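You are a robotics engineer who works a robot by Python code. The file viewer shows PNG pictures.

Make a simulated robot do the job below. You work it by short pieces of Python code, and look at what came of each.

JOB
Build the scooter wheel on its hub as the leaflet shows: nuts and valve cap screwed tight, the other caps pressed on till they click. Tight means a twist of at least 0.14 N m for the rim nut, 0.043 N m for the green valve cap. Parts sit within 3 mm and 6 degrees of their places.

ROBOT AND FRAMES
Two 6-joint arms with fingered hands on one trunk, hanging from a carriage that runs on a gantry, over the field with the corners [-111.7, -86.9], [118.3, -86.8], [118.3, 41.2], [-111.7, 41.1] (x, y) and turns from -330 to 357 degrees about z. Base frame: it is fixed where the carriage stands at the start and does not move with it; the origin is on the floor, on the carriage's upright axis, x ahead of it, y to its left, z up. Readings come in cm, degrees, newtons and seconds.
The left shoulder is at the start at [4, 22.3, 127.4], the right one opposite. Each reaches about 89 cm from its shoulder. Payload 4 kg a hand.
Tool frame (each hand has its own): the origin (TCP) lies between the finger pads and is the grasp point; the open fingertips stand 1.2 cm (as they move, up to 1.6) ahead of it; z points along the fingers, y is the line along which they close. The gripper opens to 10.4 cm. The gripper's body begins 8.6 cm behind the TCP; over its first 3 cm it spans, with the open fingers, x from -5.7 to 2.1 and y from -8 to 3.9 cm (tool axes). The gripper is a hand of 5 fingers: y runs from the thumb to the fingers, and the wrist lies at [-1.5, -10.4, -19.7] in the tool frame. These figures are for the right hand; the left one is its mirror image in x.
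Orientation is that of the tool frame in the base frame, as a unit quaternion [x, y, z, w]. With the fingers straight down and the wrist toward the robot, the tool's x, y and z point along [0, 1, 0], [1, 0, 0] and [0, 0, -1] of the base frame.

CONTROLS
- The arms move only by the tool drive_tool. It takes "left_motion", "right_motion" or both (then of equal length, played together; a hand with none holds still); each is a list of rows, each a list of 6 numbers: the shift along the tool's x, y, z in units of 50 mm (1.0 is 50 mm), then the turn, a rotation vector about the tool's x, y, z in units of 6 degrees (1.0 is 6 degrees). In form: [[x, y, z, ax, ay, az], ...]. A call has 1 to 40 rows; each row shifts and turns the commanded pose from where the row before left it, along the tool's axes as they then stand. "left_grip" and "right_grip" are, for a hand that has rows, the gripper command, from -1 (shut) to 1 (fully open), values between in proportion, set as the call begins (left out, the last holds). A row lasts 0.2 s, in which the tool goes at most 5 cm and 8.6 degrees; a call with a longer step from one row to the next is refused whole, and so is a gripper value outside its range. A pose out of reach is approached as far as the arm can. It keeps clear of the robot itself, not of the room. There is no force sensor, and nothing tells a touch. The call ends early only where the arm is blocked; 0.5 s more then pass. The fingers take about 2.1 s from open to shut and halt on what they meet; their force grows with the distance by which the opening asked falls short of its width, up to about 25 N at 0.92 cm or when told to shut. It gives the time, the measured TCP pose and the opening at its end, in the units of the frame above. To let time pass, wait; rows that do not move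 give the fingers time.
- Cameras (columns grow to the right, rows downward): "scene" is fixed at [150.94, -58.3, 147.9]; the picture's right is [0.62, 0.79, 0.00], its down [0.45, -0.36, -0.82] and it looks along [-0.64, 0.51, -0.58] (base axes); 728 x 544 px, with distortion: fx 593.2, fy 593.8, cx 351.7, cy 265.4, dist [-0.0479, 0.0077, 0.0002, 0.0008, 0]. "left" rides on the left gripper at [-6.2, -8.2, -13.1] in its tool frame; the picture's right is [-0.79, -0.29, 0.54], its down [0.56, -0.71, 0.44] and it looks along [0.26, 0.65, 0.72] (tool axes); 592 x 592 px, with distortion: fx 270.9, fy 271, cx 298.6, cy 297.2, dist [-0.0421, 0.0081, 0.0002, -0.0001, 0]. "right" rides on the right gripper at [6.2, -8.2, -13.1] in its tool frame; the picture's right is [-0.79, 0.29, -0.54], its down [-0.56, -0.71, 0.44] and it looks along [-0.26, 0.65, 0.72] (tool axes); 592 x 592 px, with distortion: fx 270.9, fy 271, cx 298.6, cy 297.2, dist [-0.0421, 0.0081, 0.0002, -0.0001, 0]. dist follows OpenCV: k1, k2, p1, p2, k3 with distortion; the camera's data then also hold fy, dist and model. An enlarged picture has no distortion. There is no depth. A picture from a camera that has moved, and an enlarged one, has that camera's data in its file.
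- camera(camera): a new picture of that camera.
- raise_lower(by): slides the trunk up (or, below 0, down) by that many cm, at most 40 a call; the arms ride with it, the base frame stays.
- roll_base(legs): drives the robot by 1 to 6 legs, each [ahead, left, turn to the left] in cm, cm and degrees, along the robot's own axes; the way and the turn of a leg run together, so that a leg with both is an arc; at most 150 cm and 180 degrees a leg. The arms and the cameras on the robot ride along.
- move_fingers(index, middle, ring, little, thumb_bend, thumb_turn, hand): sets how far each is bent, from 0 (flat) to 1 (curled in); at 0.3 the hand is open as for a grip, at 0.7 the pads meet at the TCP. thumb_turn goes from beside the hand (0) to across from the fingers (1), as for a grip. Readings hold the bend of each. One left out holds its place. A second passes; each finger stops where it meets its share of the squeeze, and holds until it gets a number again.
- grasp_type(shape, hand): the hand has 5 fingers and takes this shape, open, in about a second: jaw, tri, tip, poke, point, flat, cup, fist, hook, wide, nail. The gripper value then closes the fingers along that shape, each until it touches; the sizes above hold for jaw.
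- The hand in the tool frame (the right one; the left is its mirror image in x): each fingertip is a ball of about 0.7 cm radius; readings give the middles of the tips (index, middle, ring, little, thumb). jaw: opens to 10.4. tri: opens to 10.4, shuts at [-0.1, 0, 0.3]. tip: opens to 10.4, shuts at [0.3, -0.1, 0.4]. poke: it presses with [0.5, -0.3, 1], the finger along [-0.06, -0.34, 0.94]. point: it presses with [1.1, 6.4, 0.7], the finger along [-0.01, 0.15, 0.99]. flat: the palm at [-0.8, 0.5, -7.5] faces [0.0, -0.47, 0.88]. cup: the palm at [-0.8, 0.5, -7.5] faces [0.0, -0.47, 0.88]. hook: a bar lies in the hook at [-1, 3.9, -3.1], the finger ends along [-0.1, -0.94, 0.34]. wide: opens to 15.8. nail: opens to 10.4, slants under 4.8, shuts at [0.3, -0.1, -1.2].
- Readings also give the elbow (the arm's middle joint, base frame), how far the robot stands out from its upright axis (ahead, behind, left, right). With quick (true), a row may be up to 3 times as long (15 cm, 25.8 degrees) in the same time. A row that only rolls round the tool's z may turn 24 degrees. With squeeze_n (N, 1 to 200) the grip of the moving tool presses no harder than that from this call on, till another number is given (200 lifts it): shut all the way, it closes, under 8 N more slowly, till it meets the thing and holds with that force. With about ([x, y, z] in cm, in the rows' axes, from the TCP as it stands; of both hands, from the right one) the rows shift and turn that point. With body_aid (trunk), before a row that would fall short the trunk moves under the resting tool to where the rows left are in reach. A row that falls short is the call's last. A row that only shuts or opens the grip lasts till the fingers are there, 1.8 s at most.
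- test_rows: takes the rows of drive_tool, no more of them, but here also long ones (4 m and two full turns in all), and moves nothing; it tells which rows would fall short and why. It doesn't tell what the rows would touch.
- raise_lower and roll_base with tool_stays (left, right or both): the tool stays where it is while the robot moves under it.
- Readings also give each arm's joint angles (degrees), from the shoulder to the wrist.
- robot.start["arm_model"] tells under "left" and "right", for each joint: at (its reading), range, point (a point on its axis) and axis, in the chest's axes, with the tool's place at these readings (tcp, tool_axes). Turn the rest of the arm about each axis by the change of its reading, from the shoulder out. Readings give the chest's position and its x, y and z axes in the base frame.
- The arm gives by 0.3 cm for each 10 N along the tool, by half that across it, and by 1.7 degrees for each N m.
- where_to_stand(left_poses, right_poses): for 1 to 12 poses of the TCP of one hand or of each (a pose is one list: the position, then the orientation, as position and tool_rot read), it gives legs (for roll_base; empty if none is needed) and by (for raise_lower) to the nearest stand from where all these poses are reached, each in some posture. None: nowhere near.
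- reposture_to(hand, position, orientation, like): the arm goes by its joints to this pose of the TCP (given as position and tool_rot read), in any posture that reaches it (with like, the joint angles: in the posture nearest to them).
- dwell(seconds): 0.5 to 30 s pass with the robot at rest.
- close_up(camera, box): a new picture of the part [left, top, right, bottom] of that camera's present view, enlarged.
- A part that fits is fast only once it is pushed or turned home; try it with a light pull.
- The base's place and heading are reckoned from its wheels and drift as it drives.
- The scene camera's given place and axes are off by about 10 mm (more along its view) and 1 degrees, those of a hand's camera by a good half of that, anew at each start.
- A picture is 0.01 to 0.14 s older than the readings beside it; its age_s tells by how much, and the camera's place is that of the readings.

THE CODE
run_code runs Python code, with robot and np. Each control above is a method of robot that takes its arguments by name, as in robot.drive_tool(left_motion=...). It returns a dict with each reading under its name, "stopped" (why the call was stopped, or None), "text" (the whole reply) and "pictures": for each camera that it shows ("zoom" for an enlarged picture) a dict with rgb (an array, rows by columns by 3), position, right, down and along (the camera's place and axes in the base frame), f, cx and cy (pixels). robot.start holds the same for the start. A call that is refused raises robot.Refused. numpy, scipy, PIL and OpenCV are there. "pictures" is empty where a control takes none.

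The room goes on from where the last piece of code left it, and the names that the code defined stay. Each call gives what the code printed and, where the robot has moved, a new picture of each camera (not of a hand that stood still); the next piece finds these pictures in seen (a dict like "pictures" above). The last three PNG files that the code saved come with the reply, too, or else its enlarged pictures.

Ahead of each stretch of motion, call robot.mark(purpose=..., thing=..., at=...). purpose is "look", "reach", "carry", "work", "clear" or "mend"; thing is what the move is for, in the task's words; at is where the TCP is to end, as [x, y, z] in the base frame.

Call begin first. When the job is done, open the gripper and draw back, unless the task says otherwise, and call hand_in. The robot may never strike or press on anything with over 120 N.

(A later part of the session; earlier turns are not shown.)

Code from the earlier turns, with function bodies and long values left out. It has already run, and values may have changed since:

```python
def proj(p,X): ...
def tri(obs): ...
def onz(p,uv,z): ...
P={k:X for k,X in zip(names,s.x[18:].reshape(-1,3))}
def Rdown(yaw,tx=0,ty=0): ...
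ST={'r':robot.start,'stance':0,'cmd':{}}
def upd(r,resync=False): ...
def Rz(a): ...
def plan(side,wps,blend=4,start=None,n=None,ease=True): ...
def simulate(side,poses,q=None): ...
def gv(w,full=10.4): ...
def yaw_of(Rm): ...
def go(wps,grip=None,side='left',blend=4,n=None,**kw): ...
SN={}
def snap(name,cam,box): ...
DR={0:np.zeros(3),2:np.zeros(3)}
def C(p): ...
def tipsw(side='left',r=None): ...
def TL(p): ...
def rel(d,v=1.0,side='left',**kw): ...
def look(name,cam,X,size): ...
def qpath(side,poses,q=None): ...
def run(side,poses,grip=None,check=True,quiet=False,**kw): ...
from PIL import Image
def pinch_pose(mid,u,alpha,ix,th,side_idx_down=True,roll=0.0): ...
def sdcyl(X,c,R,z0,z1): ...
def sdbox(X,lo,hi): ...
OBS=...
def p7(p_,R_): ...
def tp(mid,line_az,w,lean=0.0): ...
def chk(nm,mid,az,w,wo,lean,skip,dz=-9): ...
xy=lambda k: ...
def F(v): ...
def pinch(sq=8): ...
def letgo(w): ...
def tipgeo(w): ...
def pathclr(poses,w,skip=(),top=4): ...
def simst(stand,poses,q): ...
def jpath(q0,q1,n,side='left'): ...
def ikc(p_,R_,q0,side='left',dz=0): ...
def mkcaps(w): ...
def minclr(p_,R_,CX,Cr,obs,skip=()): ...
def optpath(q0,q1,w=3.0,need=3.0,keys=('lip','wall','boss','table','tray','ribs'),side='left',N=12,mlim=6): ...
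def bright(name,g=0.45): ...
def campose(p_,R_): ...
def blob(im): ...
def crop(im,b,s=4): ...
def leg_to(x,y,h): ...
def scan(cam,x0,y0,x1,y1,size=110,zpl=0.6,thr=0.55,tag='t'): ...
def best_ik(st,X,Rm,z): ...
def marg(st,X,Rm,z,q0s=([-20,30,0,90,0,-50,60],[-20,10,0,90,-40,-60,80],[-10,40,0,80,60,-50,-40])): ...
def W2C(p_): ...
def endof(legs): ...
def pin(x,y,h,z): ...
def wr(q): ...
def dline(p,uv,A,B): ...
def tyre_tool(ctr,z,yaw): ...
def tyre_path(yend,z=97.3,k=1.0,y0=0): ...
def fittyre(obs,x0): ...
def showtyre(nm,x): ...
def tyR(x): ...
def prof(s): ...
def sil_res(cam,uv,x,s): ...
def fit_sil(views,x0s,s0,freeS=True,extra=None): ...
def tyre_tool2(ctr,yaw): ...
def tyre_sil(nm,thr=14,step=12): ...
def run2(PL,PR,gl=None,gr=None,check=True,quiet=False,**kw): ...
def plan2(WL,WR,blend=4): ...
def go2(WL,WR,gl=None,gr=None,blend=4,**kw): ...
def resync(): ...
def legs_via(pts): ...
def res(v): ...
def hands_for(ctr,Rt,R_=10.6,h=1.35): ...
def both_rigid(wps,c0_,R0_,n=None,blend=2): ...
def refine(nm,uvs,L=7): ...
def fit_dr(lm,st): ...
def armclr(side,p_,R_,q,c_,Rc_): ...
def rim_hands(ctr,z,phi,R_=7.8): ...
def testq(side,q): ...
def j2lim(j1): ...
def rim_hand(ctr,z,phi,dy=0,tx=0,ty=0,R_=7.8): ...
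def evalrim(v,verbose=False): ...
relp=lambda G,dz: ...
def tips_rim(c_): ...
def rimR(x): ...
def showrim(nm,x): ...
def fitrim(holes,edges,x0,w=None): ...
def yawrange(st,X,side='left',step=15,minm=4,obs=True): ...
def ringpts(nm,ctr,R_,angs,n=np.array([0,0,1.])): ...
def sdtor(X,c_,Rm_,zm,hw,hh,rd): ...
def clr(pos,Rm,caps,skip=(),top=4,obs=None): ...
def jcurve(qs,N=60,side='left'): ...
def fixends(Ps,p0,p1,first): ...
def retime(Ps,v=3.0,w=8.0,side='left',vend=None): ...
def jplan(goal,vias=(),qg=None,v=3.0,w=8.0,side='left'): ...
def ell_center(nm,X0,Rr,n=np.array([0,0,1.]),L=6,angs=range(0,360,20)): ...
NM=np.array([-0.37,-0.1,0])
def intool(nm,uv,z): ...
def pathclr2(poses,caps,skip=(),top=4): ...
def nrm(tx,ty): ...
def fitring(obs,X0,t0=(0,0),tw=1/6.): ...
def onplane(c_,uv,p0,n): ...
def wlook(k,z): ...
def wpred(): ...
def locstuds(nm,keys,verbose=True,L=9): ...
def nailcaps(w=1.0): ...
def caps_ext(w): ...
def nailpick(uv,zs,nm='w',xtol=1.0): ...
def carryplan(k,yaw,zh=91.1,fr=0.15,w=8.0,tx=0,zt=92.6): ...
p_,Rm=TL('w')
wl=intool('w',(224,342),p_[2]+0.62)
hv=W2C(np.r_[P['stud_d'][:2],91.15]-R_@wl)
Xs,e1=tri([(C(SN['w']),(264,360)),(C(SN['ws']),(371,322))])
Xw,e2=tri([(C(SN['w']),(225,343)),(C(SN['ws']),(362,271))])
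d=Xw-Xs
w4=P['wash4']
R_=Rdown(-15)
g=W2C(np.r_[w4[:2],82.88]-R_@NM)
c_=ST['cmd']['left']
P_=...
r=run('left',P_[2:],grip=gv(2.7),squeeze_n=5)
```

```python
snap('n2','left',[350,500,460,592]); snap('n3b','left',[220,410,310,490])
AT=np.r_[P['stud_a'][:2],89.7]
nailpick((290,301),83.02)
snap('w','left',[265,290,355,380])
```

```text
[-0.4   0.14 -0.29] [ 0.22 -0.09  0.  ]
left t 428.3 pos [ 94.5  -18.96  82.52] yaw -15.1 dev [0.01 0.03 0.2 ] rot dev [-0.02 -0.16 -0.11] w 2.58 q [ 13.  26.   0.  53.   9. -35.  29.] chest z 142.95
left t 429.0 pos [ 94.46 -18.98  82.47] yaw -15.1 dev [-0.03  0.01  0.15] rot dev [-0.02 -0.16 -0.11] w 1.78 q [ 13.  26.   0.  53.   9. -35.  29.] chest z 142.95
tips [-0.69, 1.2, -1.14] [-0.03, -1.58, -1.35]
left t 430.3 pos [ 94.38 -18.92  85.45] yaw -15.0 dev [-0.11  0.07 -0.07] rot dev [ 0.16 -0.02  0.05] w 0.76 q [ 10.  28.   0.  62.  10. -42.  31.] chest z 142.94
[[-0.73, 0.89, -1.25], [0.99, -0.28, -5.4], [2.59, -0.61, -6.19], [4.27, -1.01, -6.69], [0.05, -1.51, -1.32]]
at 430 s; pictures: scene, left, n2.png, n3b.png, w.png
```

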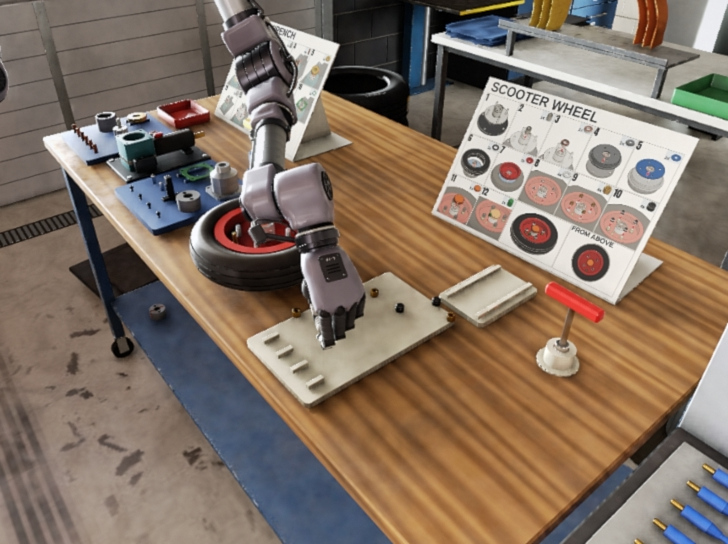

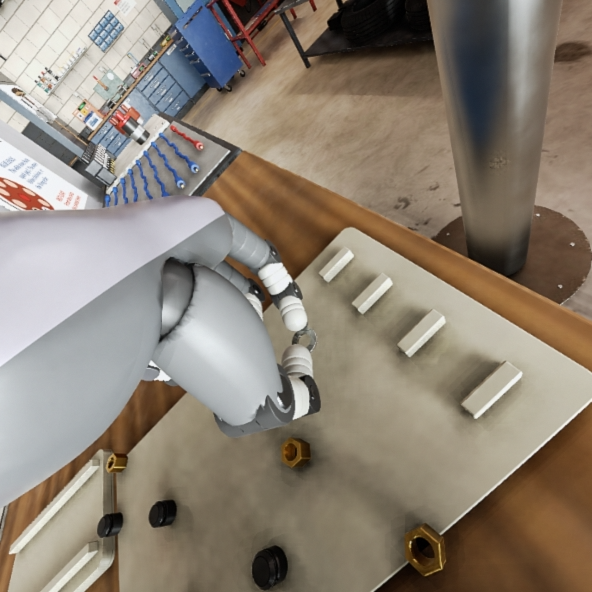

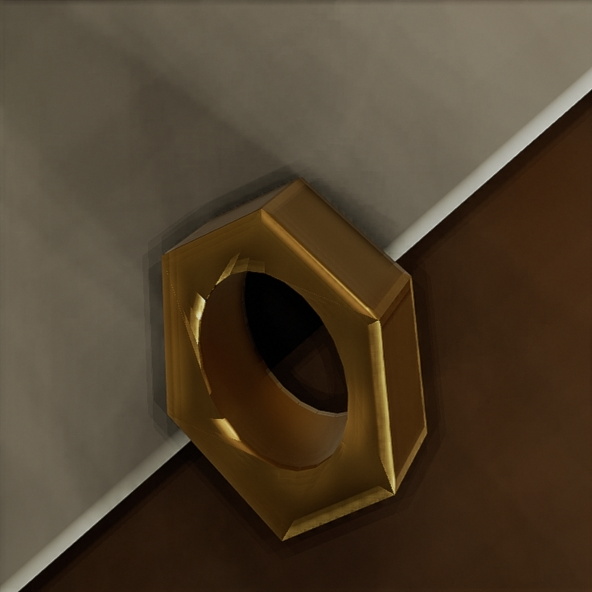

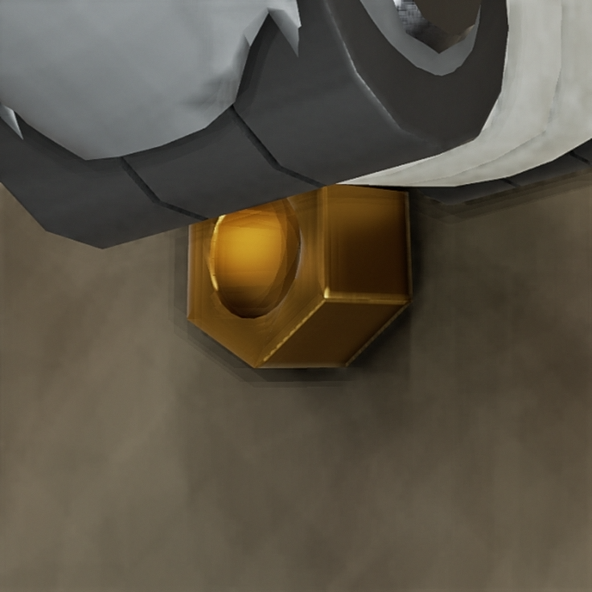

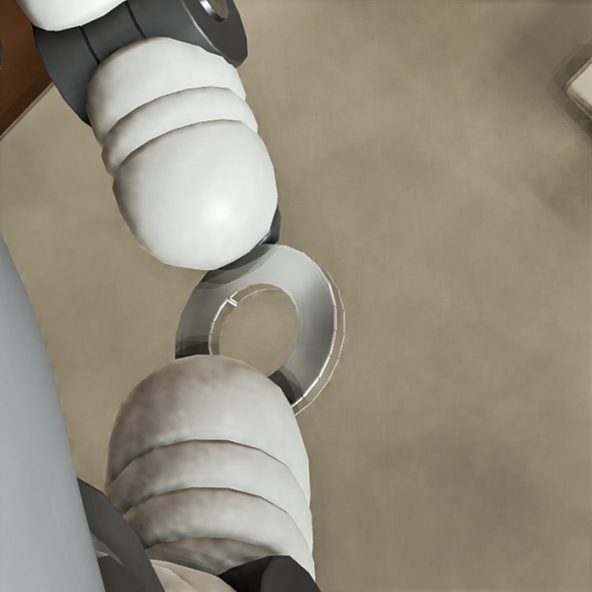

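```python
p_,Rm=TL('w'); wl=intool('w',(254,332),p_[2]+0.62); print(wl)
snap('n3','left',[265,420,330,485]); snap('n4','left',[85,430,150,495])
R_=Rdown(-50,-5); hv=W2C(np.r_[P['stud_a'][:2],91.2]-R_@wl); c_=ST['cmd']['left']
P_=plan('left',[(np.r_[c_[0][:2]+[-7,0],93.3],Rdown(-22),2.8),(hv+[0,0,2.4],R_,2.8),(hv,R_,0.7)],blend=3); print(len(P_),simulate('left',P_),pathclr2(P_,nailcaps(0.8),top=6),clr(hv-[0,0,0.93],R_,nailcaps(0.8),skip=('studa',)),[q.round()[5] for q,ok in qpath('left',P_)])
r=run('left',P_); print(r['left_fingertips'])
snap('w','left',[265,290,355,380]); Xw=np.r_[P['stud_a'][:2],91]; look('ws','scene',Xw,50); look('wr','right',Xw,50)
```

```text
[-0.44 -0.32 -0.62]
16 {'ok': True, 'margin': np.float64(21.1), 'jump': np.float64(9.4), 'elbow_z': 113, 'q': array([-43.,  28.,   0., 120.,   5., -34.,  23.])} [(0.72, 'studa', 'th'), (0.95, 'valve', 'idx'), (1.23, 'rlip', 'idx'), (1.38, 'boss', 'mid'), (2.21, 'tyre', 'idx'), (2.21, 'valveh', 'idx')] [(0.45, 'valve', 'mid'), (0.57, 'rlip', 'idx'), (0.7, 'boss', 'mid'), (1.46, 'valveh', 'idx')] [np.float64(-44.0), np.float64(-48.0), np.float64(-52.0), np.float64(-54.0), np.float64(-54.0), np.float64(-52.0), np.float64(-50.0), np.float64(-47.0), np.float64(-45.0), np.float64(-42.0), np.float64(-40.0), np.float64(-37.0), np.float64(-36.0), np.float64(-35.0), np.float64(-35.0), np.float64(-34.0)]
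left t 434.0 pos [ 65.08 -16.39  90.54] yaw -49.8 dev [-0.05  0.1  -0.07] rot dev [-0.07 -0.15  0.18] w 0.76 q [-44.  28.   0. 120.   5. -34.  24.] chest z 142.95
[[-0.73, 0.89, -1.25], [0.97, -0.2, -5.68], [2.66, -0.54, -6.38], [4.15, -0.78, -6.81], [0.05, -1.51, -1.32]]
at 434 s; pictures: scene, left, w.png, ws.png, wr.png
```

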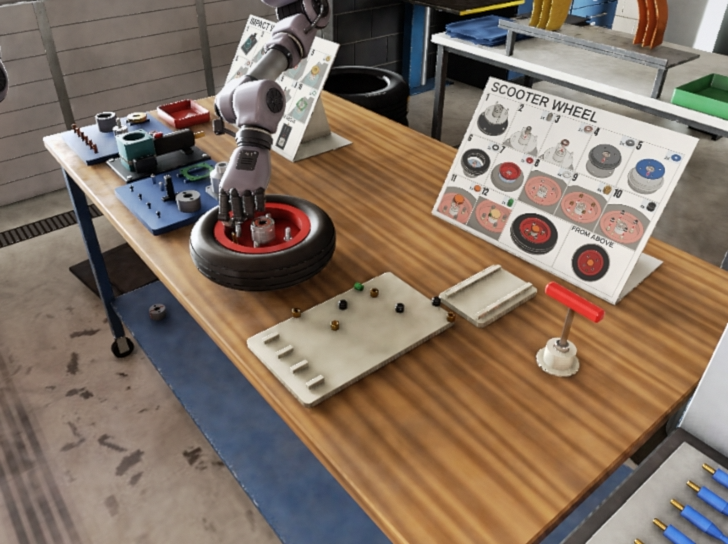

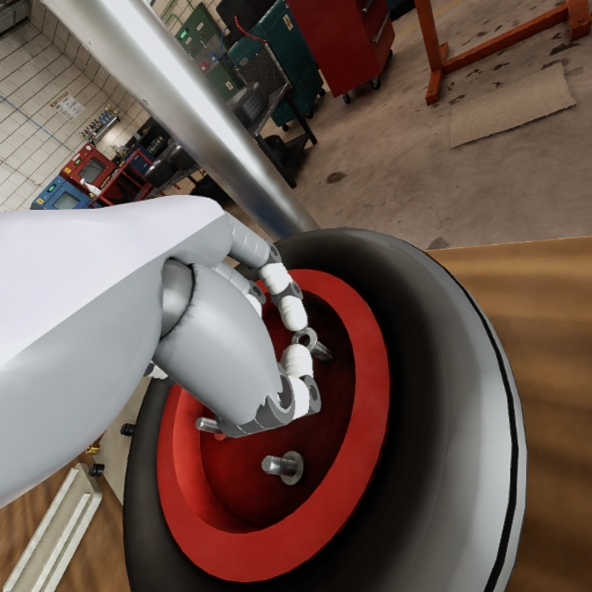

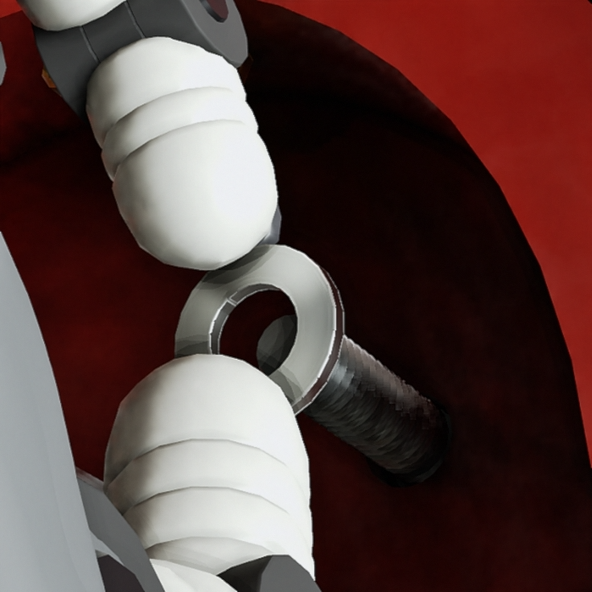

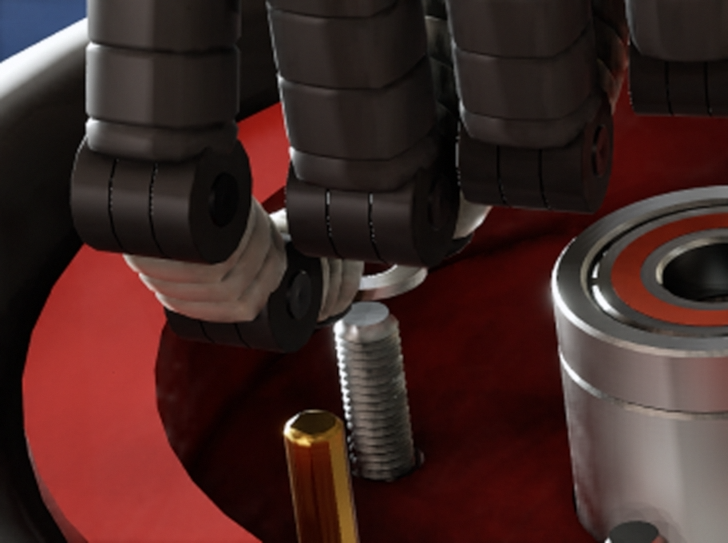

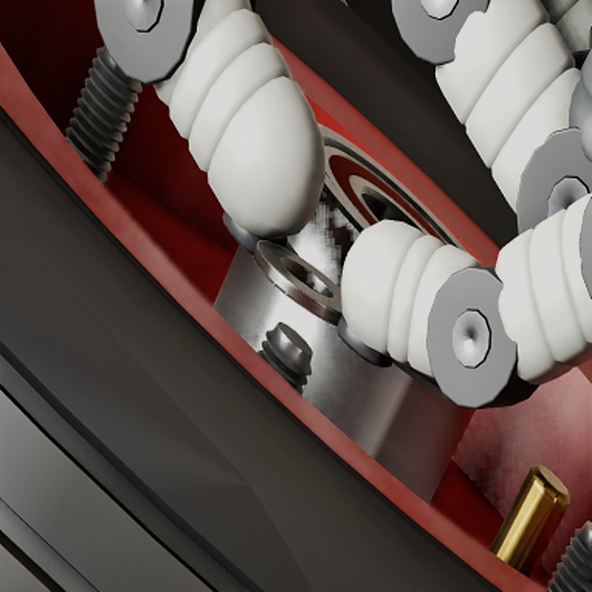

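```python
Xs,e1=tri([(C(SN['w']),(287,347)),(C(SN['wr']),(295,339))]); Xw,e2=tri([(C(SN['w']),(254,332)),(C(SN['wr']),(307,276))]); d=Xw-Xs; print(Xs-P['stud_a'],Xw-P['stud_a'],d,e1,e2)
p_,Rm=TL('w'); print(p_+Rm@wl-P['stud_a'],onz(C(SN['w']),(287,347),90.56)-P['stud_a'])
c_=ST['cmd']['left']; dd=np.r_[-d[:2]*0.9,0]
if np.linalg.norm(d[:2])<0.25:
    r=go([(c_[0]+dd+[0,0,-0.15],c_[1],0.2)]+([(c_[0]+dd+[0,0,-(d[2]+0.27)],c_[1],0.25)] if np.linalg.norm(d[:2])<0.17 else []),blend=0.05); print(r['left_fingertips'])
    snap('w','left',[265,290,355,380]); look('wr','right',np.r_[P['stud_a'][:2],91],50)
```

```text
[ 0.07 -0.    0.05] [-0.08  0.12  0.71] [-0.15  0.12  0.66] [0.04, 0.04] [0.03, 0.03]
[-0.08  0.13  0.66] [ 0.07 -0.   -0.01]
left t 434.8 pos [ 65.32 -16.56  90.37] yaw -49.8 dev [ 0.05  0.04 -0.09] rot dev [-0.07 -0.15  0.18] w 0.76 q [-43.  28.   0. 120.   5. -34.  23.] chest z 142.95
[[-0.73, 0.89, -1.25], [0.97, -0.2, -5.68], [2.66, -0.54, -6.38], [4.15, -0.78, -6.81], [0.05, -1.51, -1.32]]
at 435 s; pictures: scene, w.png, wr.png
```

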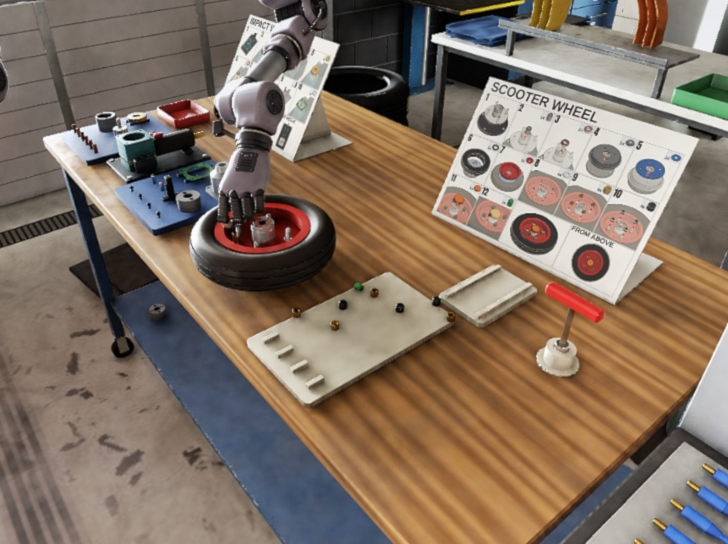

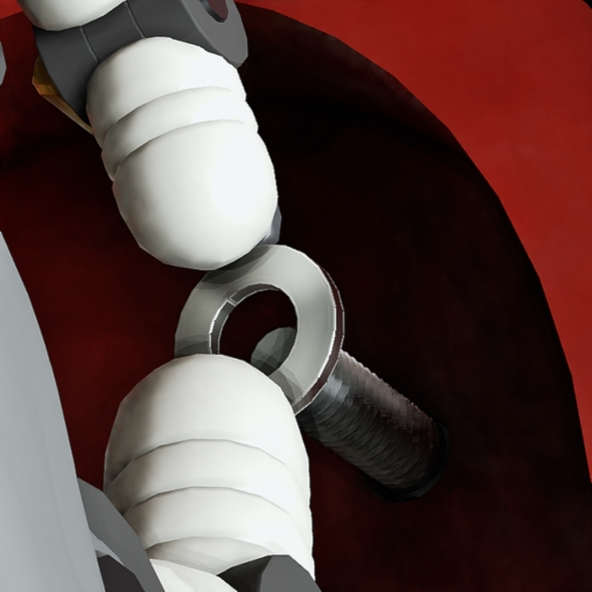

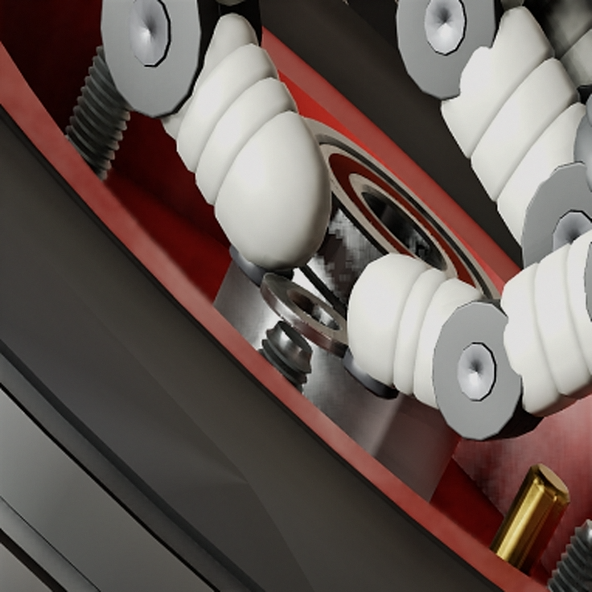

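```python
Xs,e1=tri([(C(SN['w']),(281,359)),(C(SN['wr']),(295,339))]); Xw,e2=tri([(C(SN['w']),(254,332)),(C(SN['wr']),(314,310))]); d=Xw-Xs; print(d,e1,e2)
c_=ST['cmd']['left']; dd=np.r_[-d[:2]*0.6,0]
if np.linalg.norm(d[:2])<0.15:
    r=go([(c_[0]+dd+[0,0,-(d[2]+0.3)],c_[1],0.25)]); print(r['left_fingertips'])
    snap('w','left',[265,290,355,380]); look('wr','right',np.r_[P['stud_a'][:2],91],50)
```

```text
[ 0.04 -0.07  0.42] [0.05, 0.05] [0.06, 0.06]
left t 435.8 pos [ 65.16 -16.53  89.78] yaw -49.8 dev [-0.08  0.03  0.04] rot dev [-0.07 -0.15  0.18] w 0.76 q [-42.  27.   0. 118.   6. -33.  22.] chest z 142.95
[[-0.73, 0.89, -1.25], [0.97, -0.2, -5.68], [2.66, -0.54, -6.38], [4.15, -0.78, -6.81], [0.05, -1.51, -1.32]]
at 436 s; pictures: scene, left, w.png, wr.png
```

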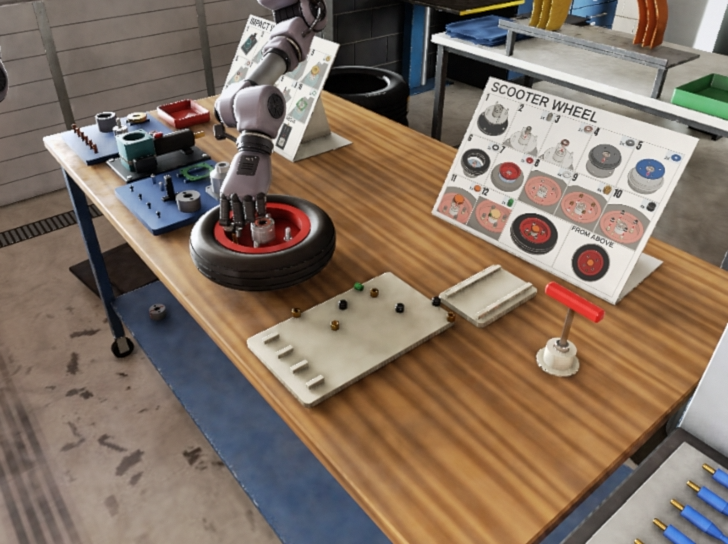

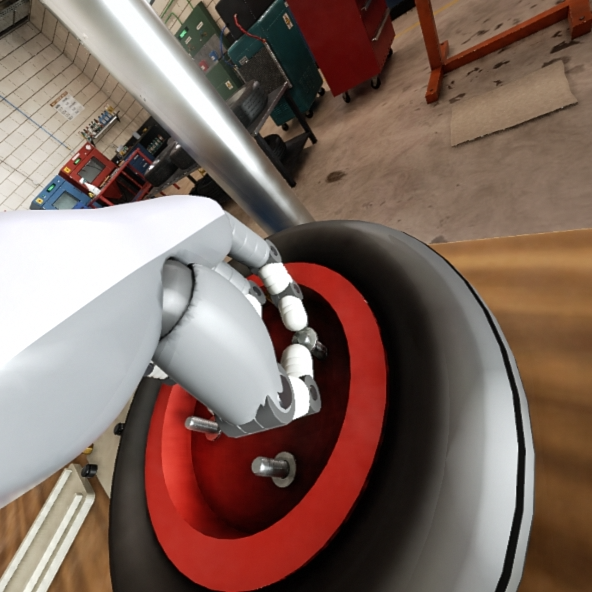

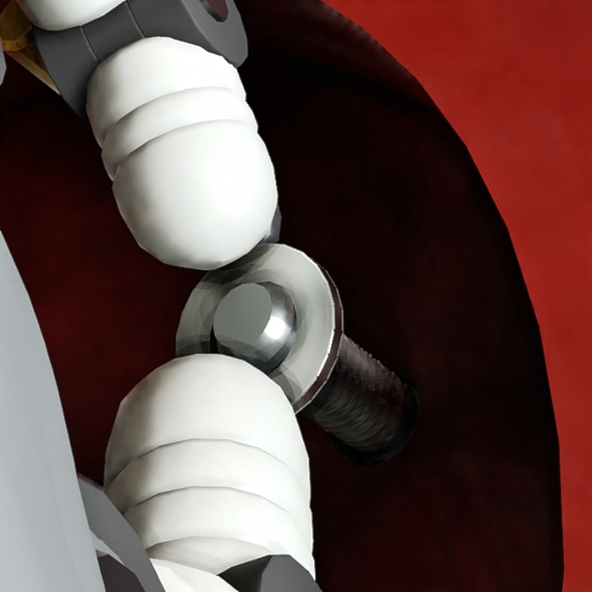

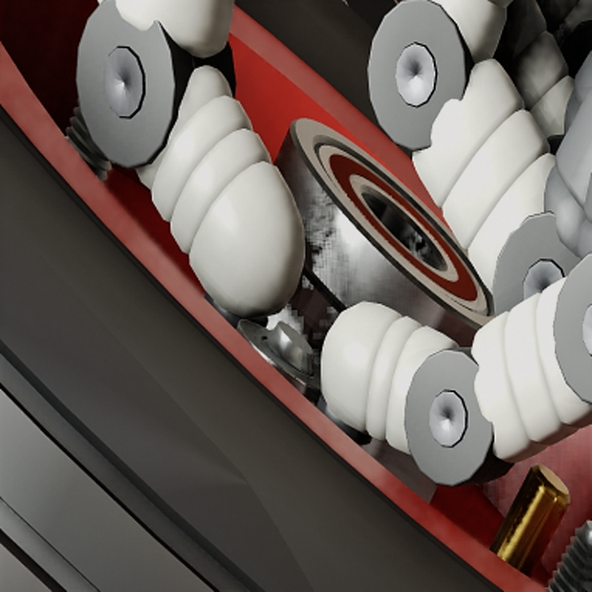

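```python
robot.mark(purpose='clear',thing='washer',at=F(ST['cmd']['left'][0]+[0,0,4]))
letgo(1.9); snap('w0','left',[265,290,355,380])
def hexfit(nm,uvs,z):
    X=np.array([onz(C(SN[nm]),uv,z) for uv in uvs]); ctr_=X.mean(0); a=np.arctan2(X[:,1]-ctr_[1],X[:,0]-ctr_[0]); ph=np.degrees(np.angle(np.exp(6j*a).sum()))/6
    print(nm,ctr_.round(2),'R',np.hypot(*(X-ctr_)[:,:2].T).round(2),'flat normal az',round((ph+30)%60,1)); return ctr_,(ph+30)%60
N2=hexfit('n2',[(263,210),(379,320),(395,492),(284,540),(168,417),(163,254)],84.17)
N1=hexfit('gr2',[(432,60),(505,101),(492,193),(401,231),(331,182),(346,98)],84.17)
for n in ('n3','n4'): Image.fromarray(SN[n]['rgb']).save(n+'.png')
```

```text
n2 [ 84.38 -17.52  84.17] R [0.74 0.74 0.74 0.74 0.76 0.75] flat normal az 48.8
gr2 [88.02 -3.99 84.17] R [0.74 0.74 0.74 0.74 0.73 0.75] flat normal az 28.4
at 437 s; pictures: scene, left, w0.png, n3.png, n4.png
```

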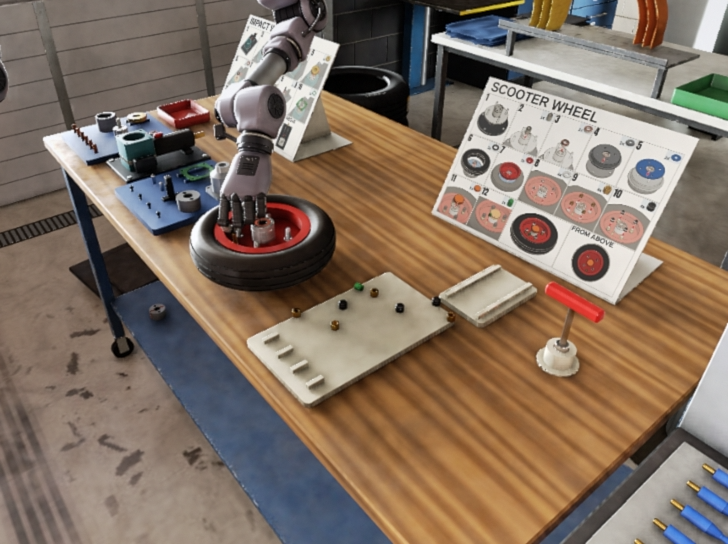

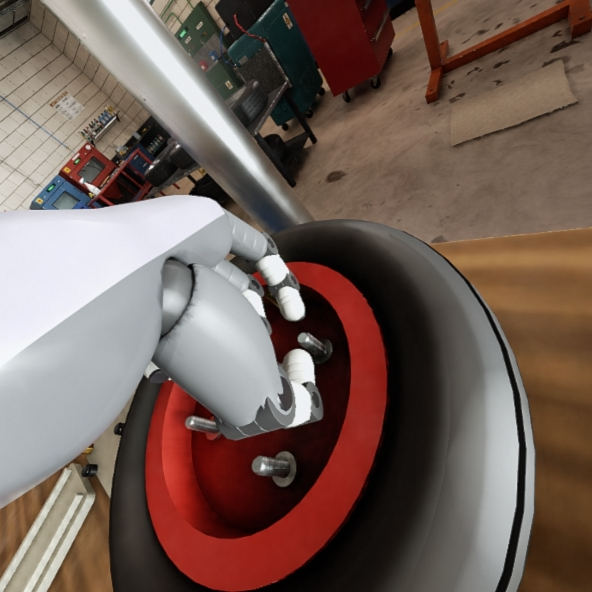

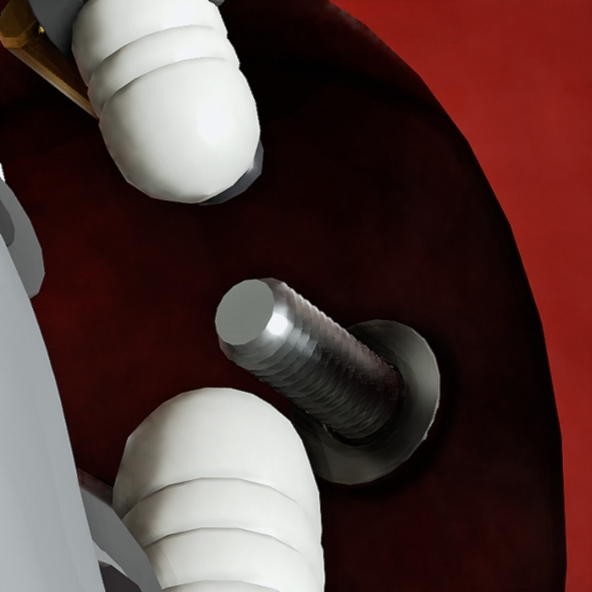

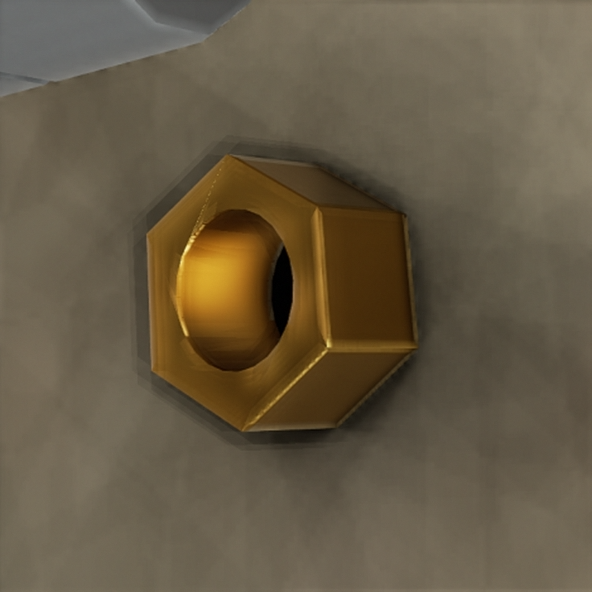

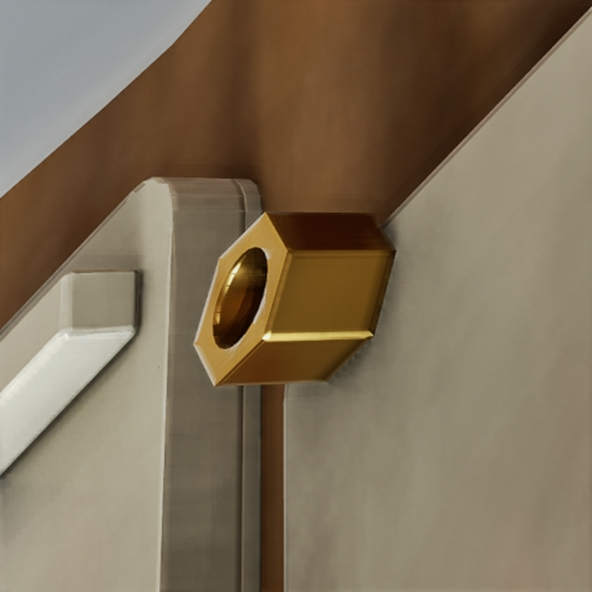

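```python
N3=hexfit('n3',[(229,155),(319,206),(331,347),(246,429),(152,371),(146,233)],84.17)
N4=hexfit('n4',[(266,212),(290,249),(267,339),(215,385),(193,343),(218,259)],84.17)
def tipgrasp(X,az,z,w=1.0,lean=0.0):
    p_,R_=tp(np.r_[X[:2],z],az,w,lean)[:2]; return p_,R_
for az in (-71.2,-11.2,48.8):
    p_,R_=tipgrasp(N2[0],az,83.85); print(az,p_,yaw_of(R_),R_[:,2],clr(p_,R_,caps_ext(3.0),skip=('nut2','tray','table')),ikc(p_,R_,[-10,30,0,80,30,-40,yaw_of(R_)+45])[0].round())
for k in 'abcd':
    out=[]
    for az in range(-180,180,15):
        p_,R_=tipgrasp(P['stud_'+k],az,90.6); out.append((az,clr(p_,R_,caps_ext(1.0),skip=('stud'+k,),top=1)[0][0],clr(p_,R_,caps_ext(2.2),skip=('stud'+k,),top=1)[0][0]))
    print(k,[o for o in out if o[1]>0])
```

```text
n3 [ 90.76 -14.41  84.17] R [0.74 0.75 0.76 0.74 0.76 0.77] flat normal az 1.0
n4 [100.9    1.66  84.17] R [0.74 0.77 0.82 0.74 0.78 0.78] flat normal az 58.6
-71.2 [ 84.73 -17.54  84.16] -57.33125170264922 [ 0.01 -0.04 -1.  ] [(0.16, 'tyre', 'th'), (2.0, 'rib87', 'idx'), (3.69, 'nut3', 'lit'), (4.58, 'rib91', 'mid')] [ -8.  38.   0.  81.  54. -37. -23.]
-11.2 [ 84.58 -17.23  84.16] 2.668748297350778 [ 0.04 -0.01 -1.  ] [(-1.37, 'tyre', 'th'), (2.92, 'rlip', 'th'), (3.04, 'nut3', 'mid'), (3.58, 'cap1', 'ring')] [ -6.  21.   0.  80. -14. -52.  66.]
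48.8 [ 84.23 -17.2   84.16] 62.668748297350774 [ 0.03  0.03 -1.  ] [(-1.53, 'tyre', 'lit'), (3.01, 'nut3', 'idx'), (3.07, 'rlip', 'lit'), (3.52, 'cap1', 'idx')] [ 13.  13.   0.  60. -25. -86. 112.]
a [(-180, 0.17, -0.14), (-105, 0.13, -0.23), (-90, 0.35, -0.0), (-75, 0.63, 0.33), (-60, 0.62, 0.52), (-45, 0.35, 0.15), (-30, 0.48, 0.25), (-15, 0.61, 0.21), (0, 0.26, -0.05), (75, 0.1, -0.08), (90, 0.51, 0.16), (105, 0.78, 0.49), (120, 0.85, 0.5), (135, 0.68, 0.28), (150, 0.71, 0.47), (165, 0.4, 0.15)]
b [(-180, 0.34, -0.01), (-165, 0.62, 0.32), (-150, 1.0, 0.74), (-135, 1.25, 0.95), (-120, 0.89, 0.53), (-105, 0.6, 0.2), (-90, 0.27, -0.06), (-15, 0.12, -0.09), (0, 0.51, 0.15), (15, 0.77, 0.48), (30, 1.1, 0.9), (45, 1.1, 0.98), (60, 0.7, 0.51), (75, 0.39, 0.13), (90, 0.15, -0.15), (165, 0.12, -0.24)]
c [(-180, 0.28, -0.06), (-105, 0.12, -0.1), (-90, 0.5, 0.14), (-75, 0.76, 0.47), (-60, 1.09, 0.89), (-45, 1.1, 0.97), (-30, 0.69, 0.5), (-15, 0.38, 0.13), (0, 0.15, -0.16), (75, 0.11, -0.25), (90, 0.33, -0.02), (105, 0.61, 0.31), (120, 0.99, 0.73), (135, 1.24, 0.95), (150, 0.88, 0.53), (165, 0.59, 0.19)]
d [(-180, 0.51, 0.15), (-165, 0.56, 0.45), (-150, 0.33, 0.12), (-135, 0.5, 0.27), (-120, 0.69, 0.5), (-105, 0.38, 0.13), (-90, 0.15, -0.15), (-15, 0.12, -0.24), (0, 0.34, -0.01), (15, 0.62, 0.32), (30, 0.66, 0.27), (45, 0.81, 0.49), (60, 0.88, 0.53), (75, 0.59, 0.19), (90, 0.26, -0.06), (165, 0.12, -0.09)]
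at 437 s; pictures: none, as the robot has not moved
```

```python
g,R_=tipgrasp(N2[0],-79,83.85); g=W2C(g); print(clr(g,R_,caps_ext(3.0),skip=('nut2','tray','table')))
c_=ST['cmd']['left']
robot.mark(purpose='reach',thing='brass nut',at=F(g))
r=go([(c_[0]+[0,0,3],c_[1],1.5),(np.r_[76,-17,94.3],Rdown(-56),3)],blend=2.5)
r=upd(robot.grasp_type(shape='tip',hand='left')); resync()
P_=plan('left',[(np.r_[g[:2]+[0.8,0],93.5],R_,1.8),(g+[0.3,0,4],R_,2.0),(g+[0,0,1.3],R_,1.2)],blend=2); print(len(P_),simulate('left',P_),pathclr(P_[:4],8),pathclr(P_[4:7],5),pathclr(P_[7:],3))
r=run('left',P_,grip=gv(3.0),squeeze_n=8); print(r['left_fingertips'])
snap('n','left',[265,290,375,400]); look('ns','scene',N2[0]+[0,0,1],70)
```

```text
[(0.66, 'tyre', 'th'), (2.09, 'rib87', 'idx'), (3.89, 'nut3', 'ring'), (4.4, 'cap1', 'th')]
left t 439.1 pos [ 76.11 -17.13  94.54] yaw -55.7 dev [ 0.11 -0.13  0.24] rot dev [-0.08 -0.14  0.3 ] w 1.95 q [-34.  53.   0. 115.  30. -37.  22.] chest z 142.95
11 {'ok': True, 'margin': np.float64(31.0), 'jump': np.float64(8.3), 'elbow_z': 117, 'q': array([ -8.,  41.,   0.,  82.,  64., -41., -34.])} [(1.43, 'tyre', 'th'), (2.15, 'rlip', 'th'), (4.15, 'boss', 'th'), (4.3, 'studc', 'th')] [(2.2, 'tyre', 'th'), (5.59, 'nut2', 'th'), (5.75, 'rlip', 'th'), (6.14, 'rib87', 'idx')] [(0.84, 'tyre', 'th'), (0.89, 'nut2', 'th'), (1.3, 'tray', 'th'), (2.23, 'table', 'th')]
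left t 442.8 pos [ 84.62 -17.51  85.46] yaw -65.0 dev [-0.1   0.07  0.  ] rot dev [0.05 0.07 0.1 ] w 2.91 q [ -8.  41.   0.  82.  64. -41. -34.] chest z 142.95
[[-0.63, 2.11, 0.28], [0.95, -0.4, -4.7], [2.64, -0.71, -5.52], [4.18, -0.99, -6.14], [-0.04, -2.36, 0.28]]
at 443 s; pictures: scene, left, n.png, ns.png
```

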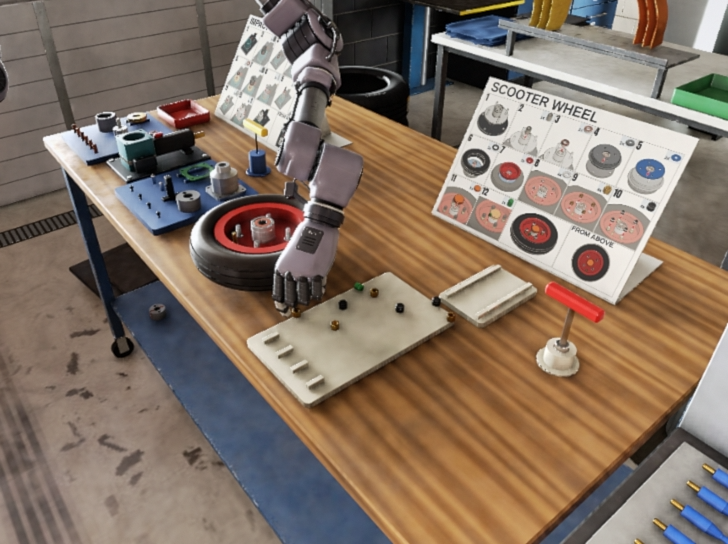

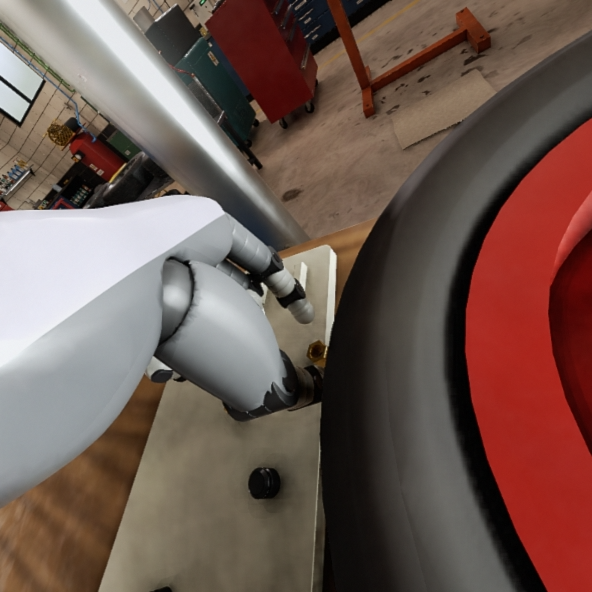

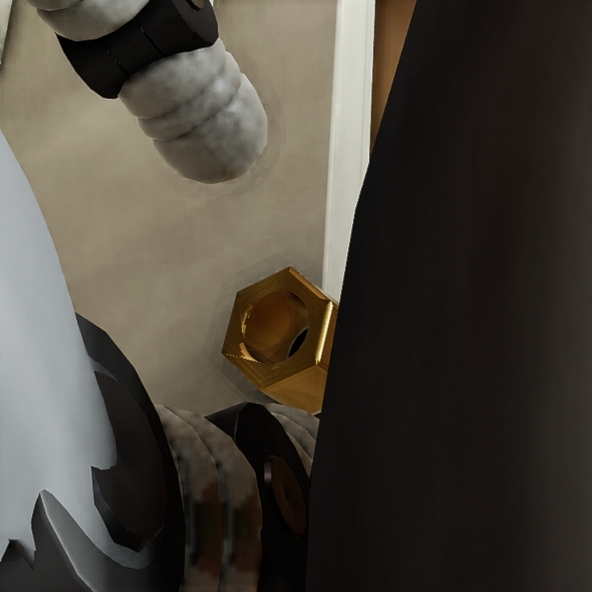

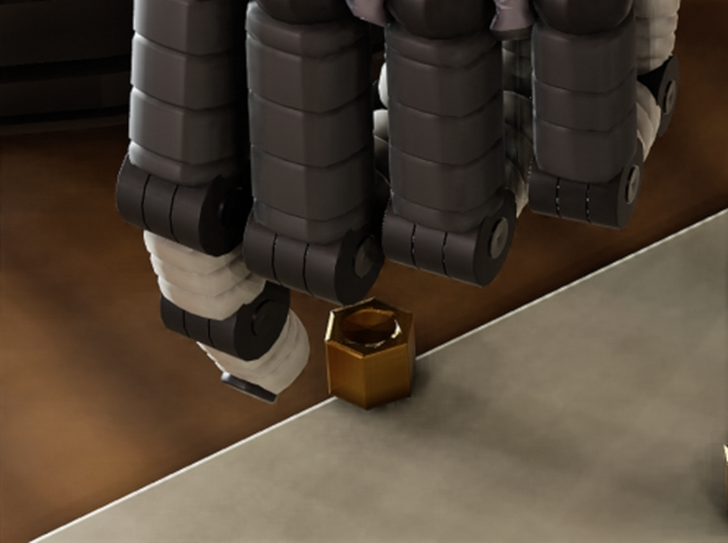

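```python
Xn,azn=hexfit('n',[(291,266),(333,303),(318,365),(261,390),(221,351),(236,292)],84.17)
dev=TL('n')[0]-np.r_[DR[10][:2],0]-ST['cmd']['left'][0]; print(dev)
g,R_=tipgrasp(Xn,-79,83.86); g=W2C(g)-dev*[0.5,0.5,0]
r=go([(g,R_,0.6)]); pinch(8)
def tipinfo():
    T=np.array(ST['r']['left_fingertips'])[[0,4]]; W_=np.array(tipsw('left'))[[0,4]]; print('tips',T.tolist(),'dist %.2f'%np.linalg.norm(T[0]-T[1]),'z',W_[:,2].round(2))
tipinfo(); look('ns0','scene',N2[0]+[0,0,1],70)
robot.mark(purpose='carry',thing='brass nut',at=F(np.r_[P['stud_a'][:2],91]))
r=rel([0.5,0,3.5],1.0); tipinfo()
snap('n','left',[265,290,375,400]); look('ns','scene',N2[0]+[0,0,3],70)
```

```text
n [ 84.27 -17.43  84.17] R [0.74 0.75 0.76 0.74 0.75 0.76] flat normal az 48.2
[-0.16  0.03 -0.01]
left t 443.9 pos [ 84.77 -17.49  84.21] yaw -65.0 dev [0.08 0.02 0.04] rot dev [ 0.07 -0.04  0.1 ] w 2.91 q [ -7.  40.   0.  79.  65. -40. -37.] chest z 142.95
left t 445.2 pos [ 84.59 -17.67  84.31] yaw -64.9 dev [-0.1  -0.16  0.14] rot dev [0.05 0.07 0.21] w 0.01 q [ -7.  40.   0.  79.  64. -40. -36.] chest z 142.94
tips [-0.61, 0.61, 0.56] [-0.12, -1.67, 0.39]
tips [[-0.61, 0.61, 0.56], [-0.12, -1.67, 0.39]] dist 2.34 z [83.78 83.85]
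left t 446.7 pos [ 85.07 -17.49  87.8 ] yaw -65.0 dev [-0.12  0.02  0.13] rot dev [ 0.07 -0.04  0.1 ] w 0.71 q [-10.  44.   0.  86.  64. -41. -30.] chest z 142.94
tips [[-0.64, 0.8, 0.51], [0.05, -1.45, 0.36]] dist 2.36 z [87.33 87.38]
at 447 s; pictures: scene, left, ns0.png, n.png, ns.png
```

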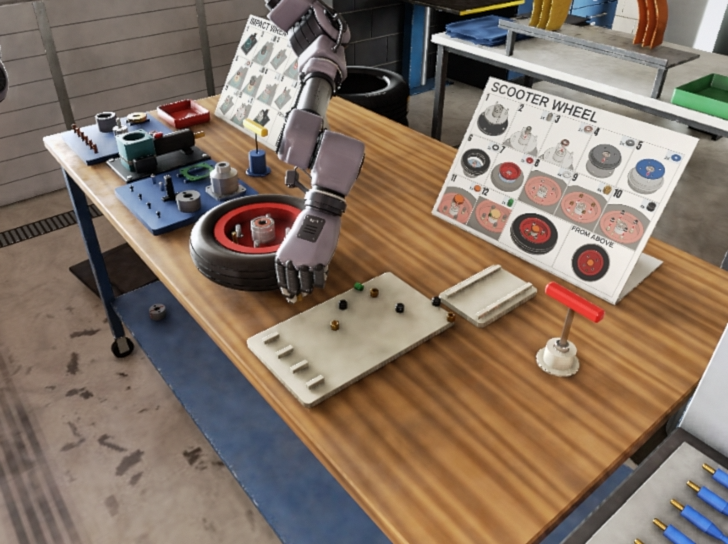

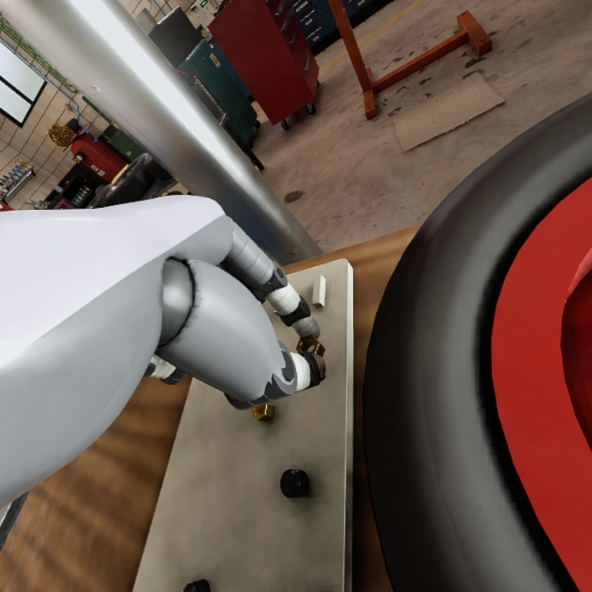

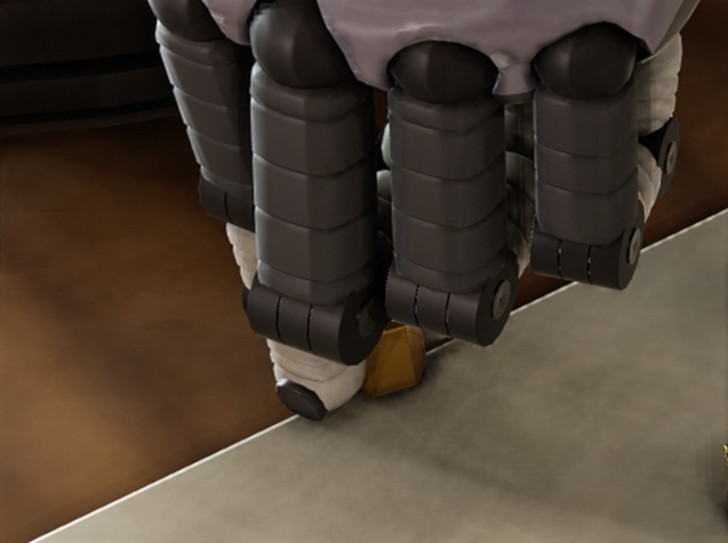

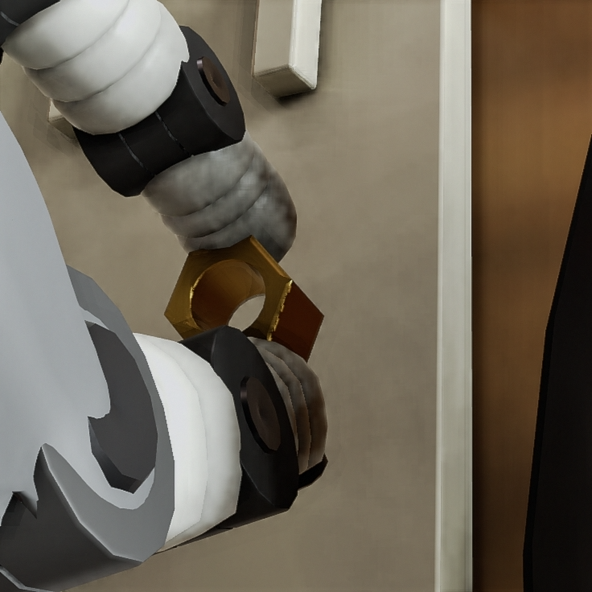

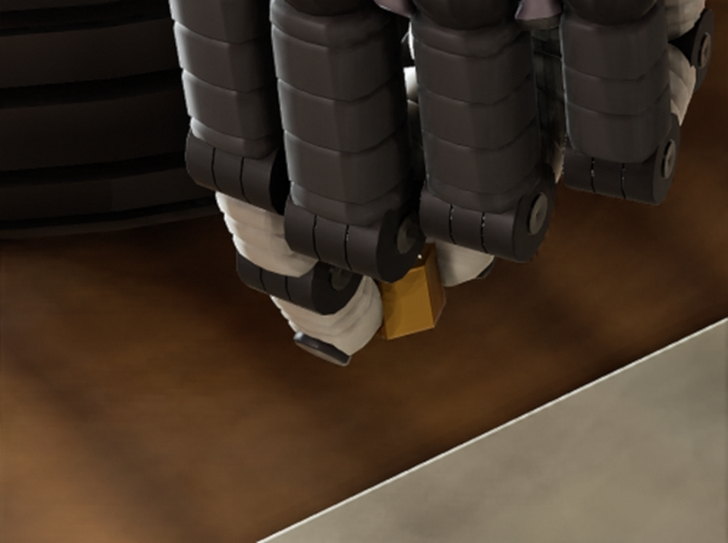

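```python
T=np.array(ST['r']['left_fingertips'])[[0,4]]; nl=T.mean(0)
_,R_=tipgrasp(P['stud_a'],-64,92.0); hv=W2C(np.r_[P['stud_a'][:2],92.0]-R_@nl); c_=ST['cmd']['left']
P_=plan('left',[(np.r_[c_[0][:2],94.0],c_[1],2.0),(hv+[0,0,1.6],R_,2.6),(hv,R_,0.7)],blend=2.5); print(len(P_),simulate('left',P_),pathclr(P_,1.0))
r=run('left',P_); tipinfo()
Xw=np.r_[P['stud_a'][:2],91.5]; snap('n','left',[275,305,350,380]); look('ns','scene',Xw,50); look('nr','right',Xw,50)
```

```text
14 {'ok': True, 'margin': np.float64(18.3), 'jump': np.float64(10.0), 'elbow_z': 118, 'q': array([-44.,  32.,   0., 124.,   7., -40.,  26.])} [(0.89, 'studa', 'th'), (1.32, 'boss', 'th'), (1.5, 'valve', 'idx'), (1.67, 'rlip', 'idx')]
left t 449.8 pos [ 64.85 -16.61  92.38] yaw -50.0 dev [-0.13 -0.08 -0.07] rot dev [ 0.26 -0.23  0.14] w 0.59 q [-44.  32.   0. 124.   7. -40.  26.] chest z 142.95
tips [[-0.64, 0.8, 0.51], [0.05, -1.45, 0.36]] dist 2.36 z [91.91 91.96]
at 450 s; pictures: scene, left, n.png, ns.png, nr.png
```

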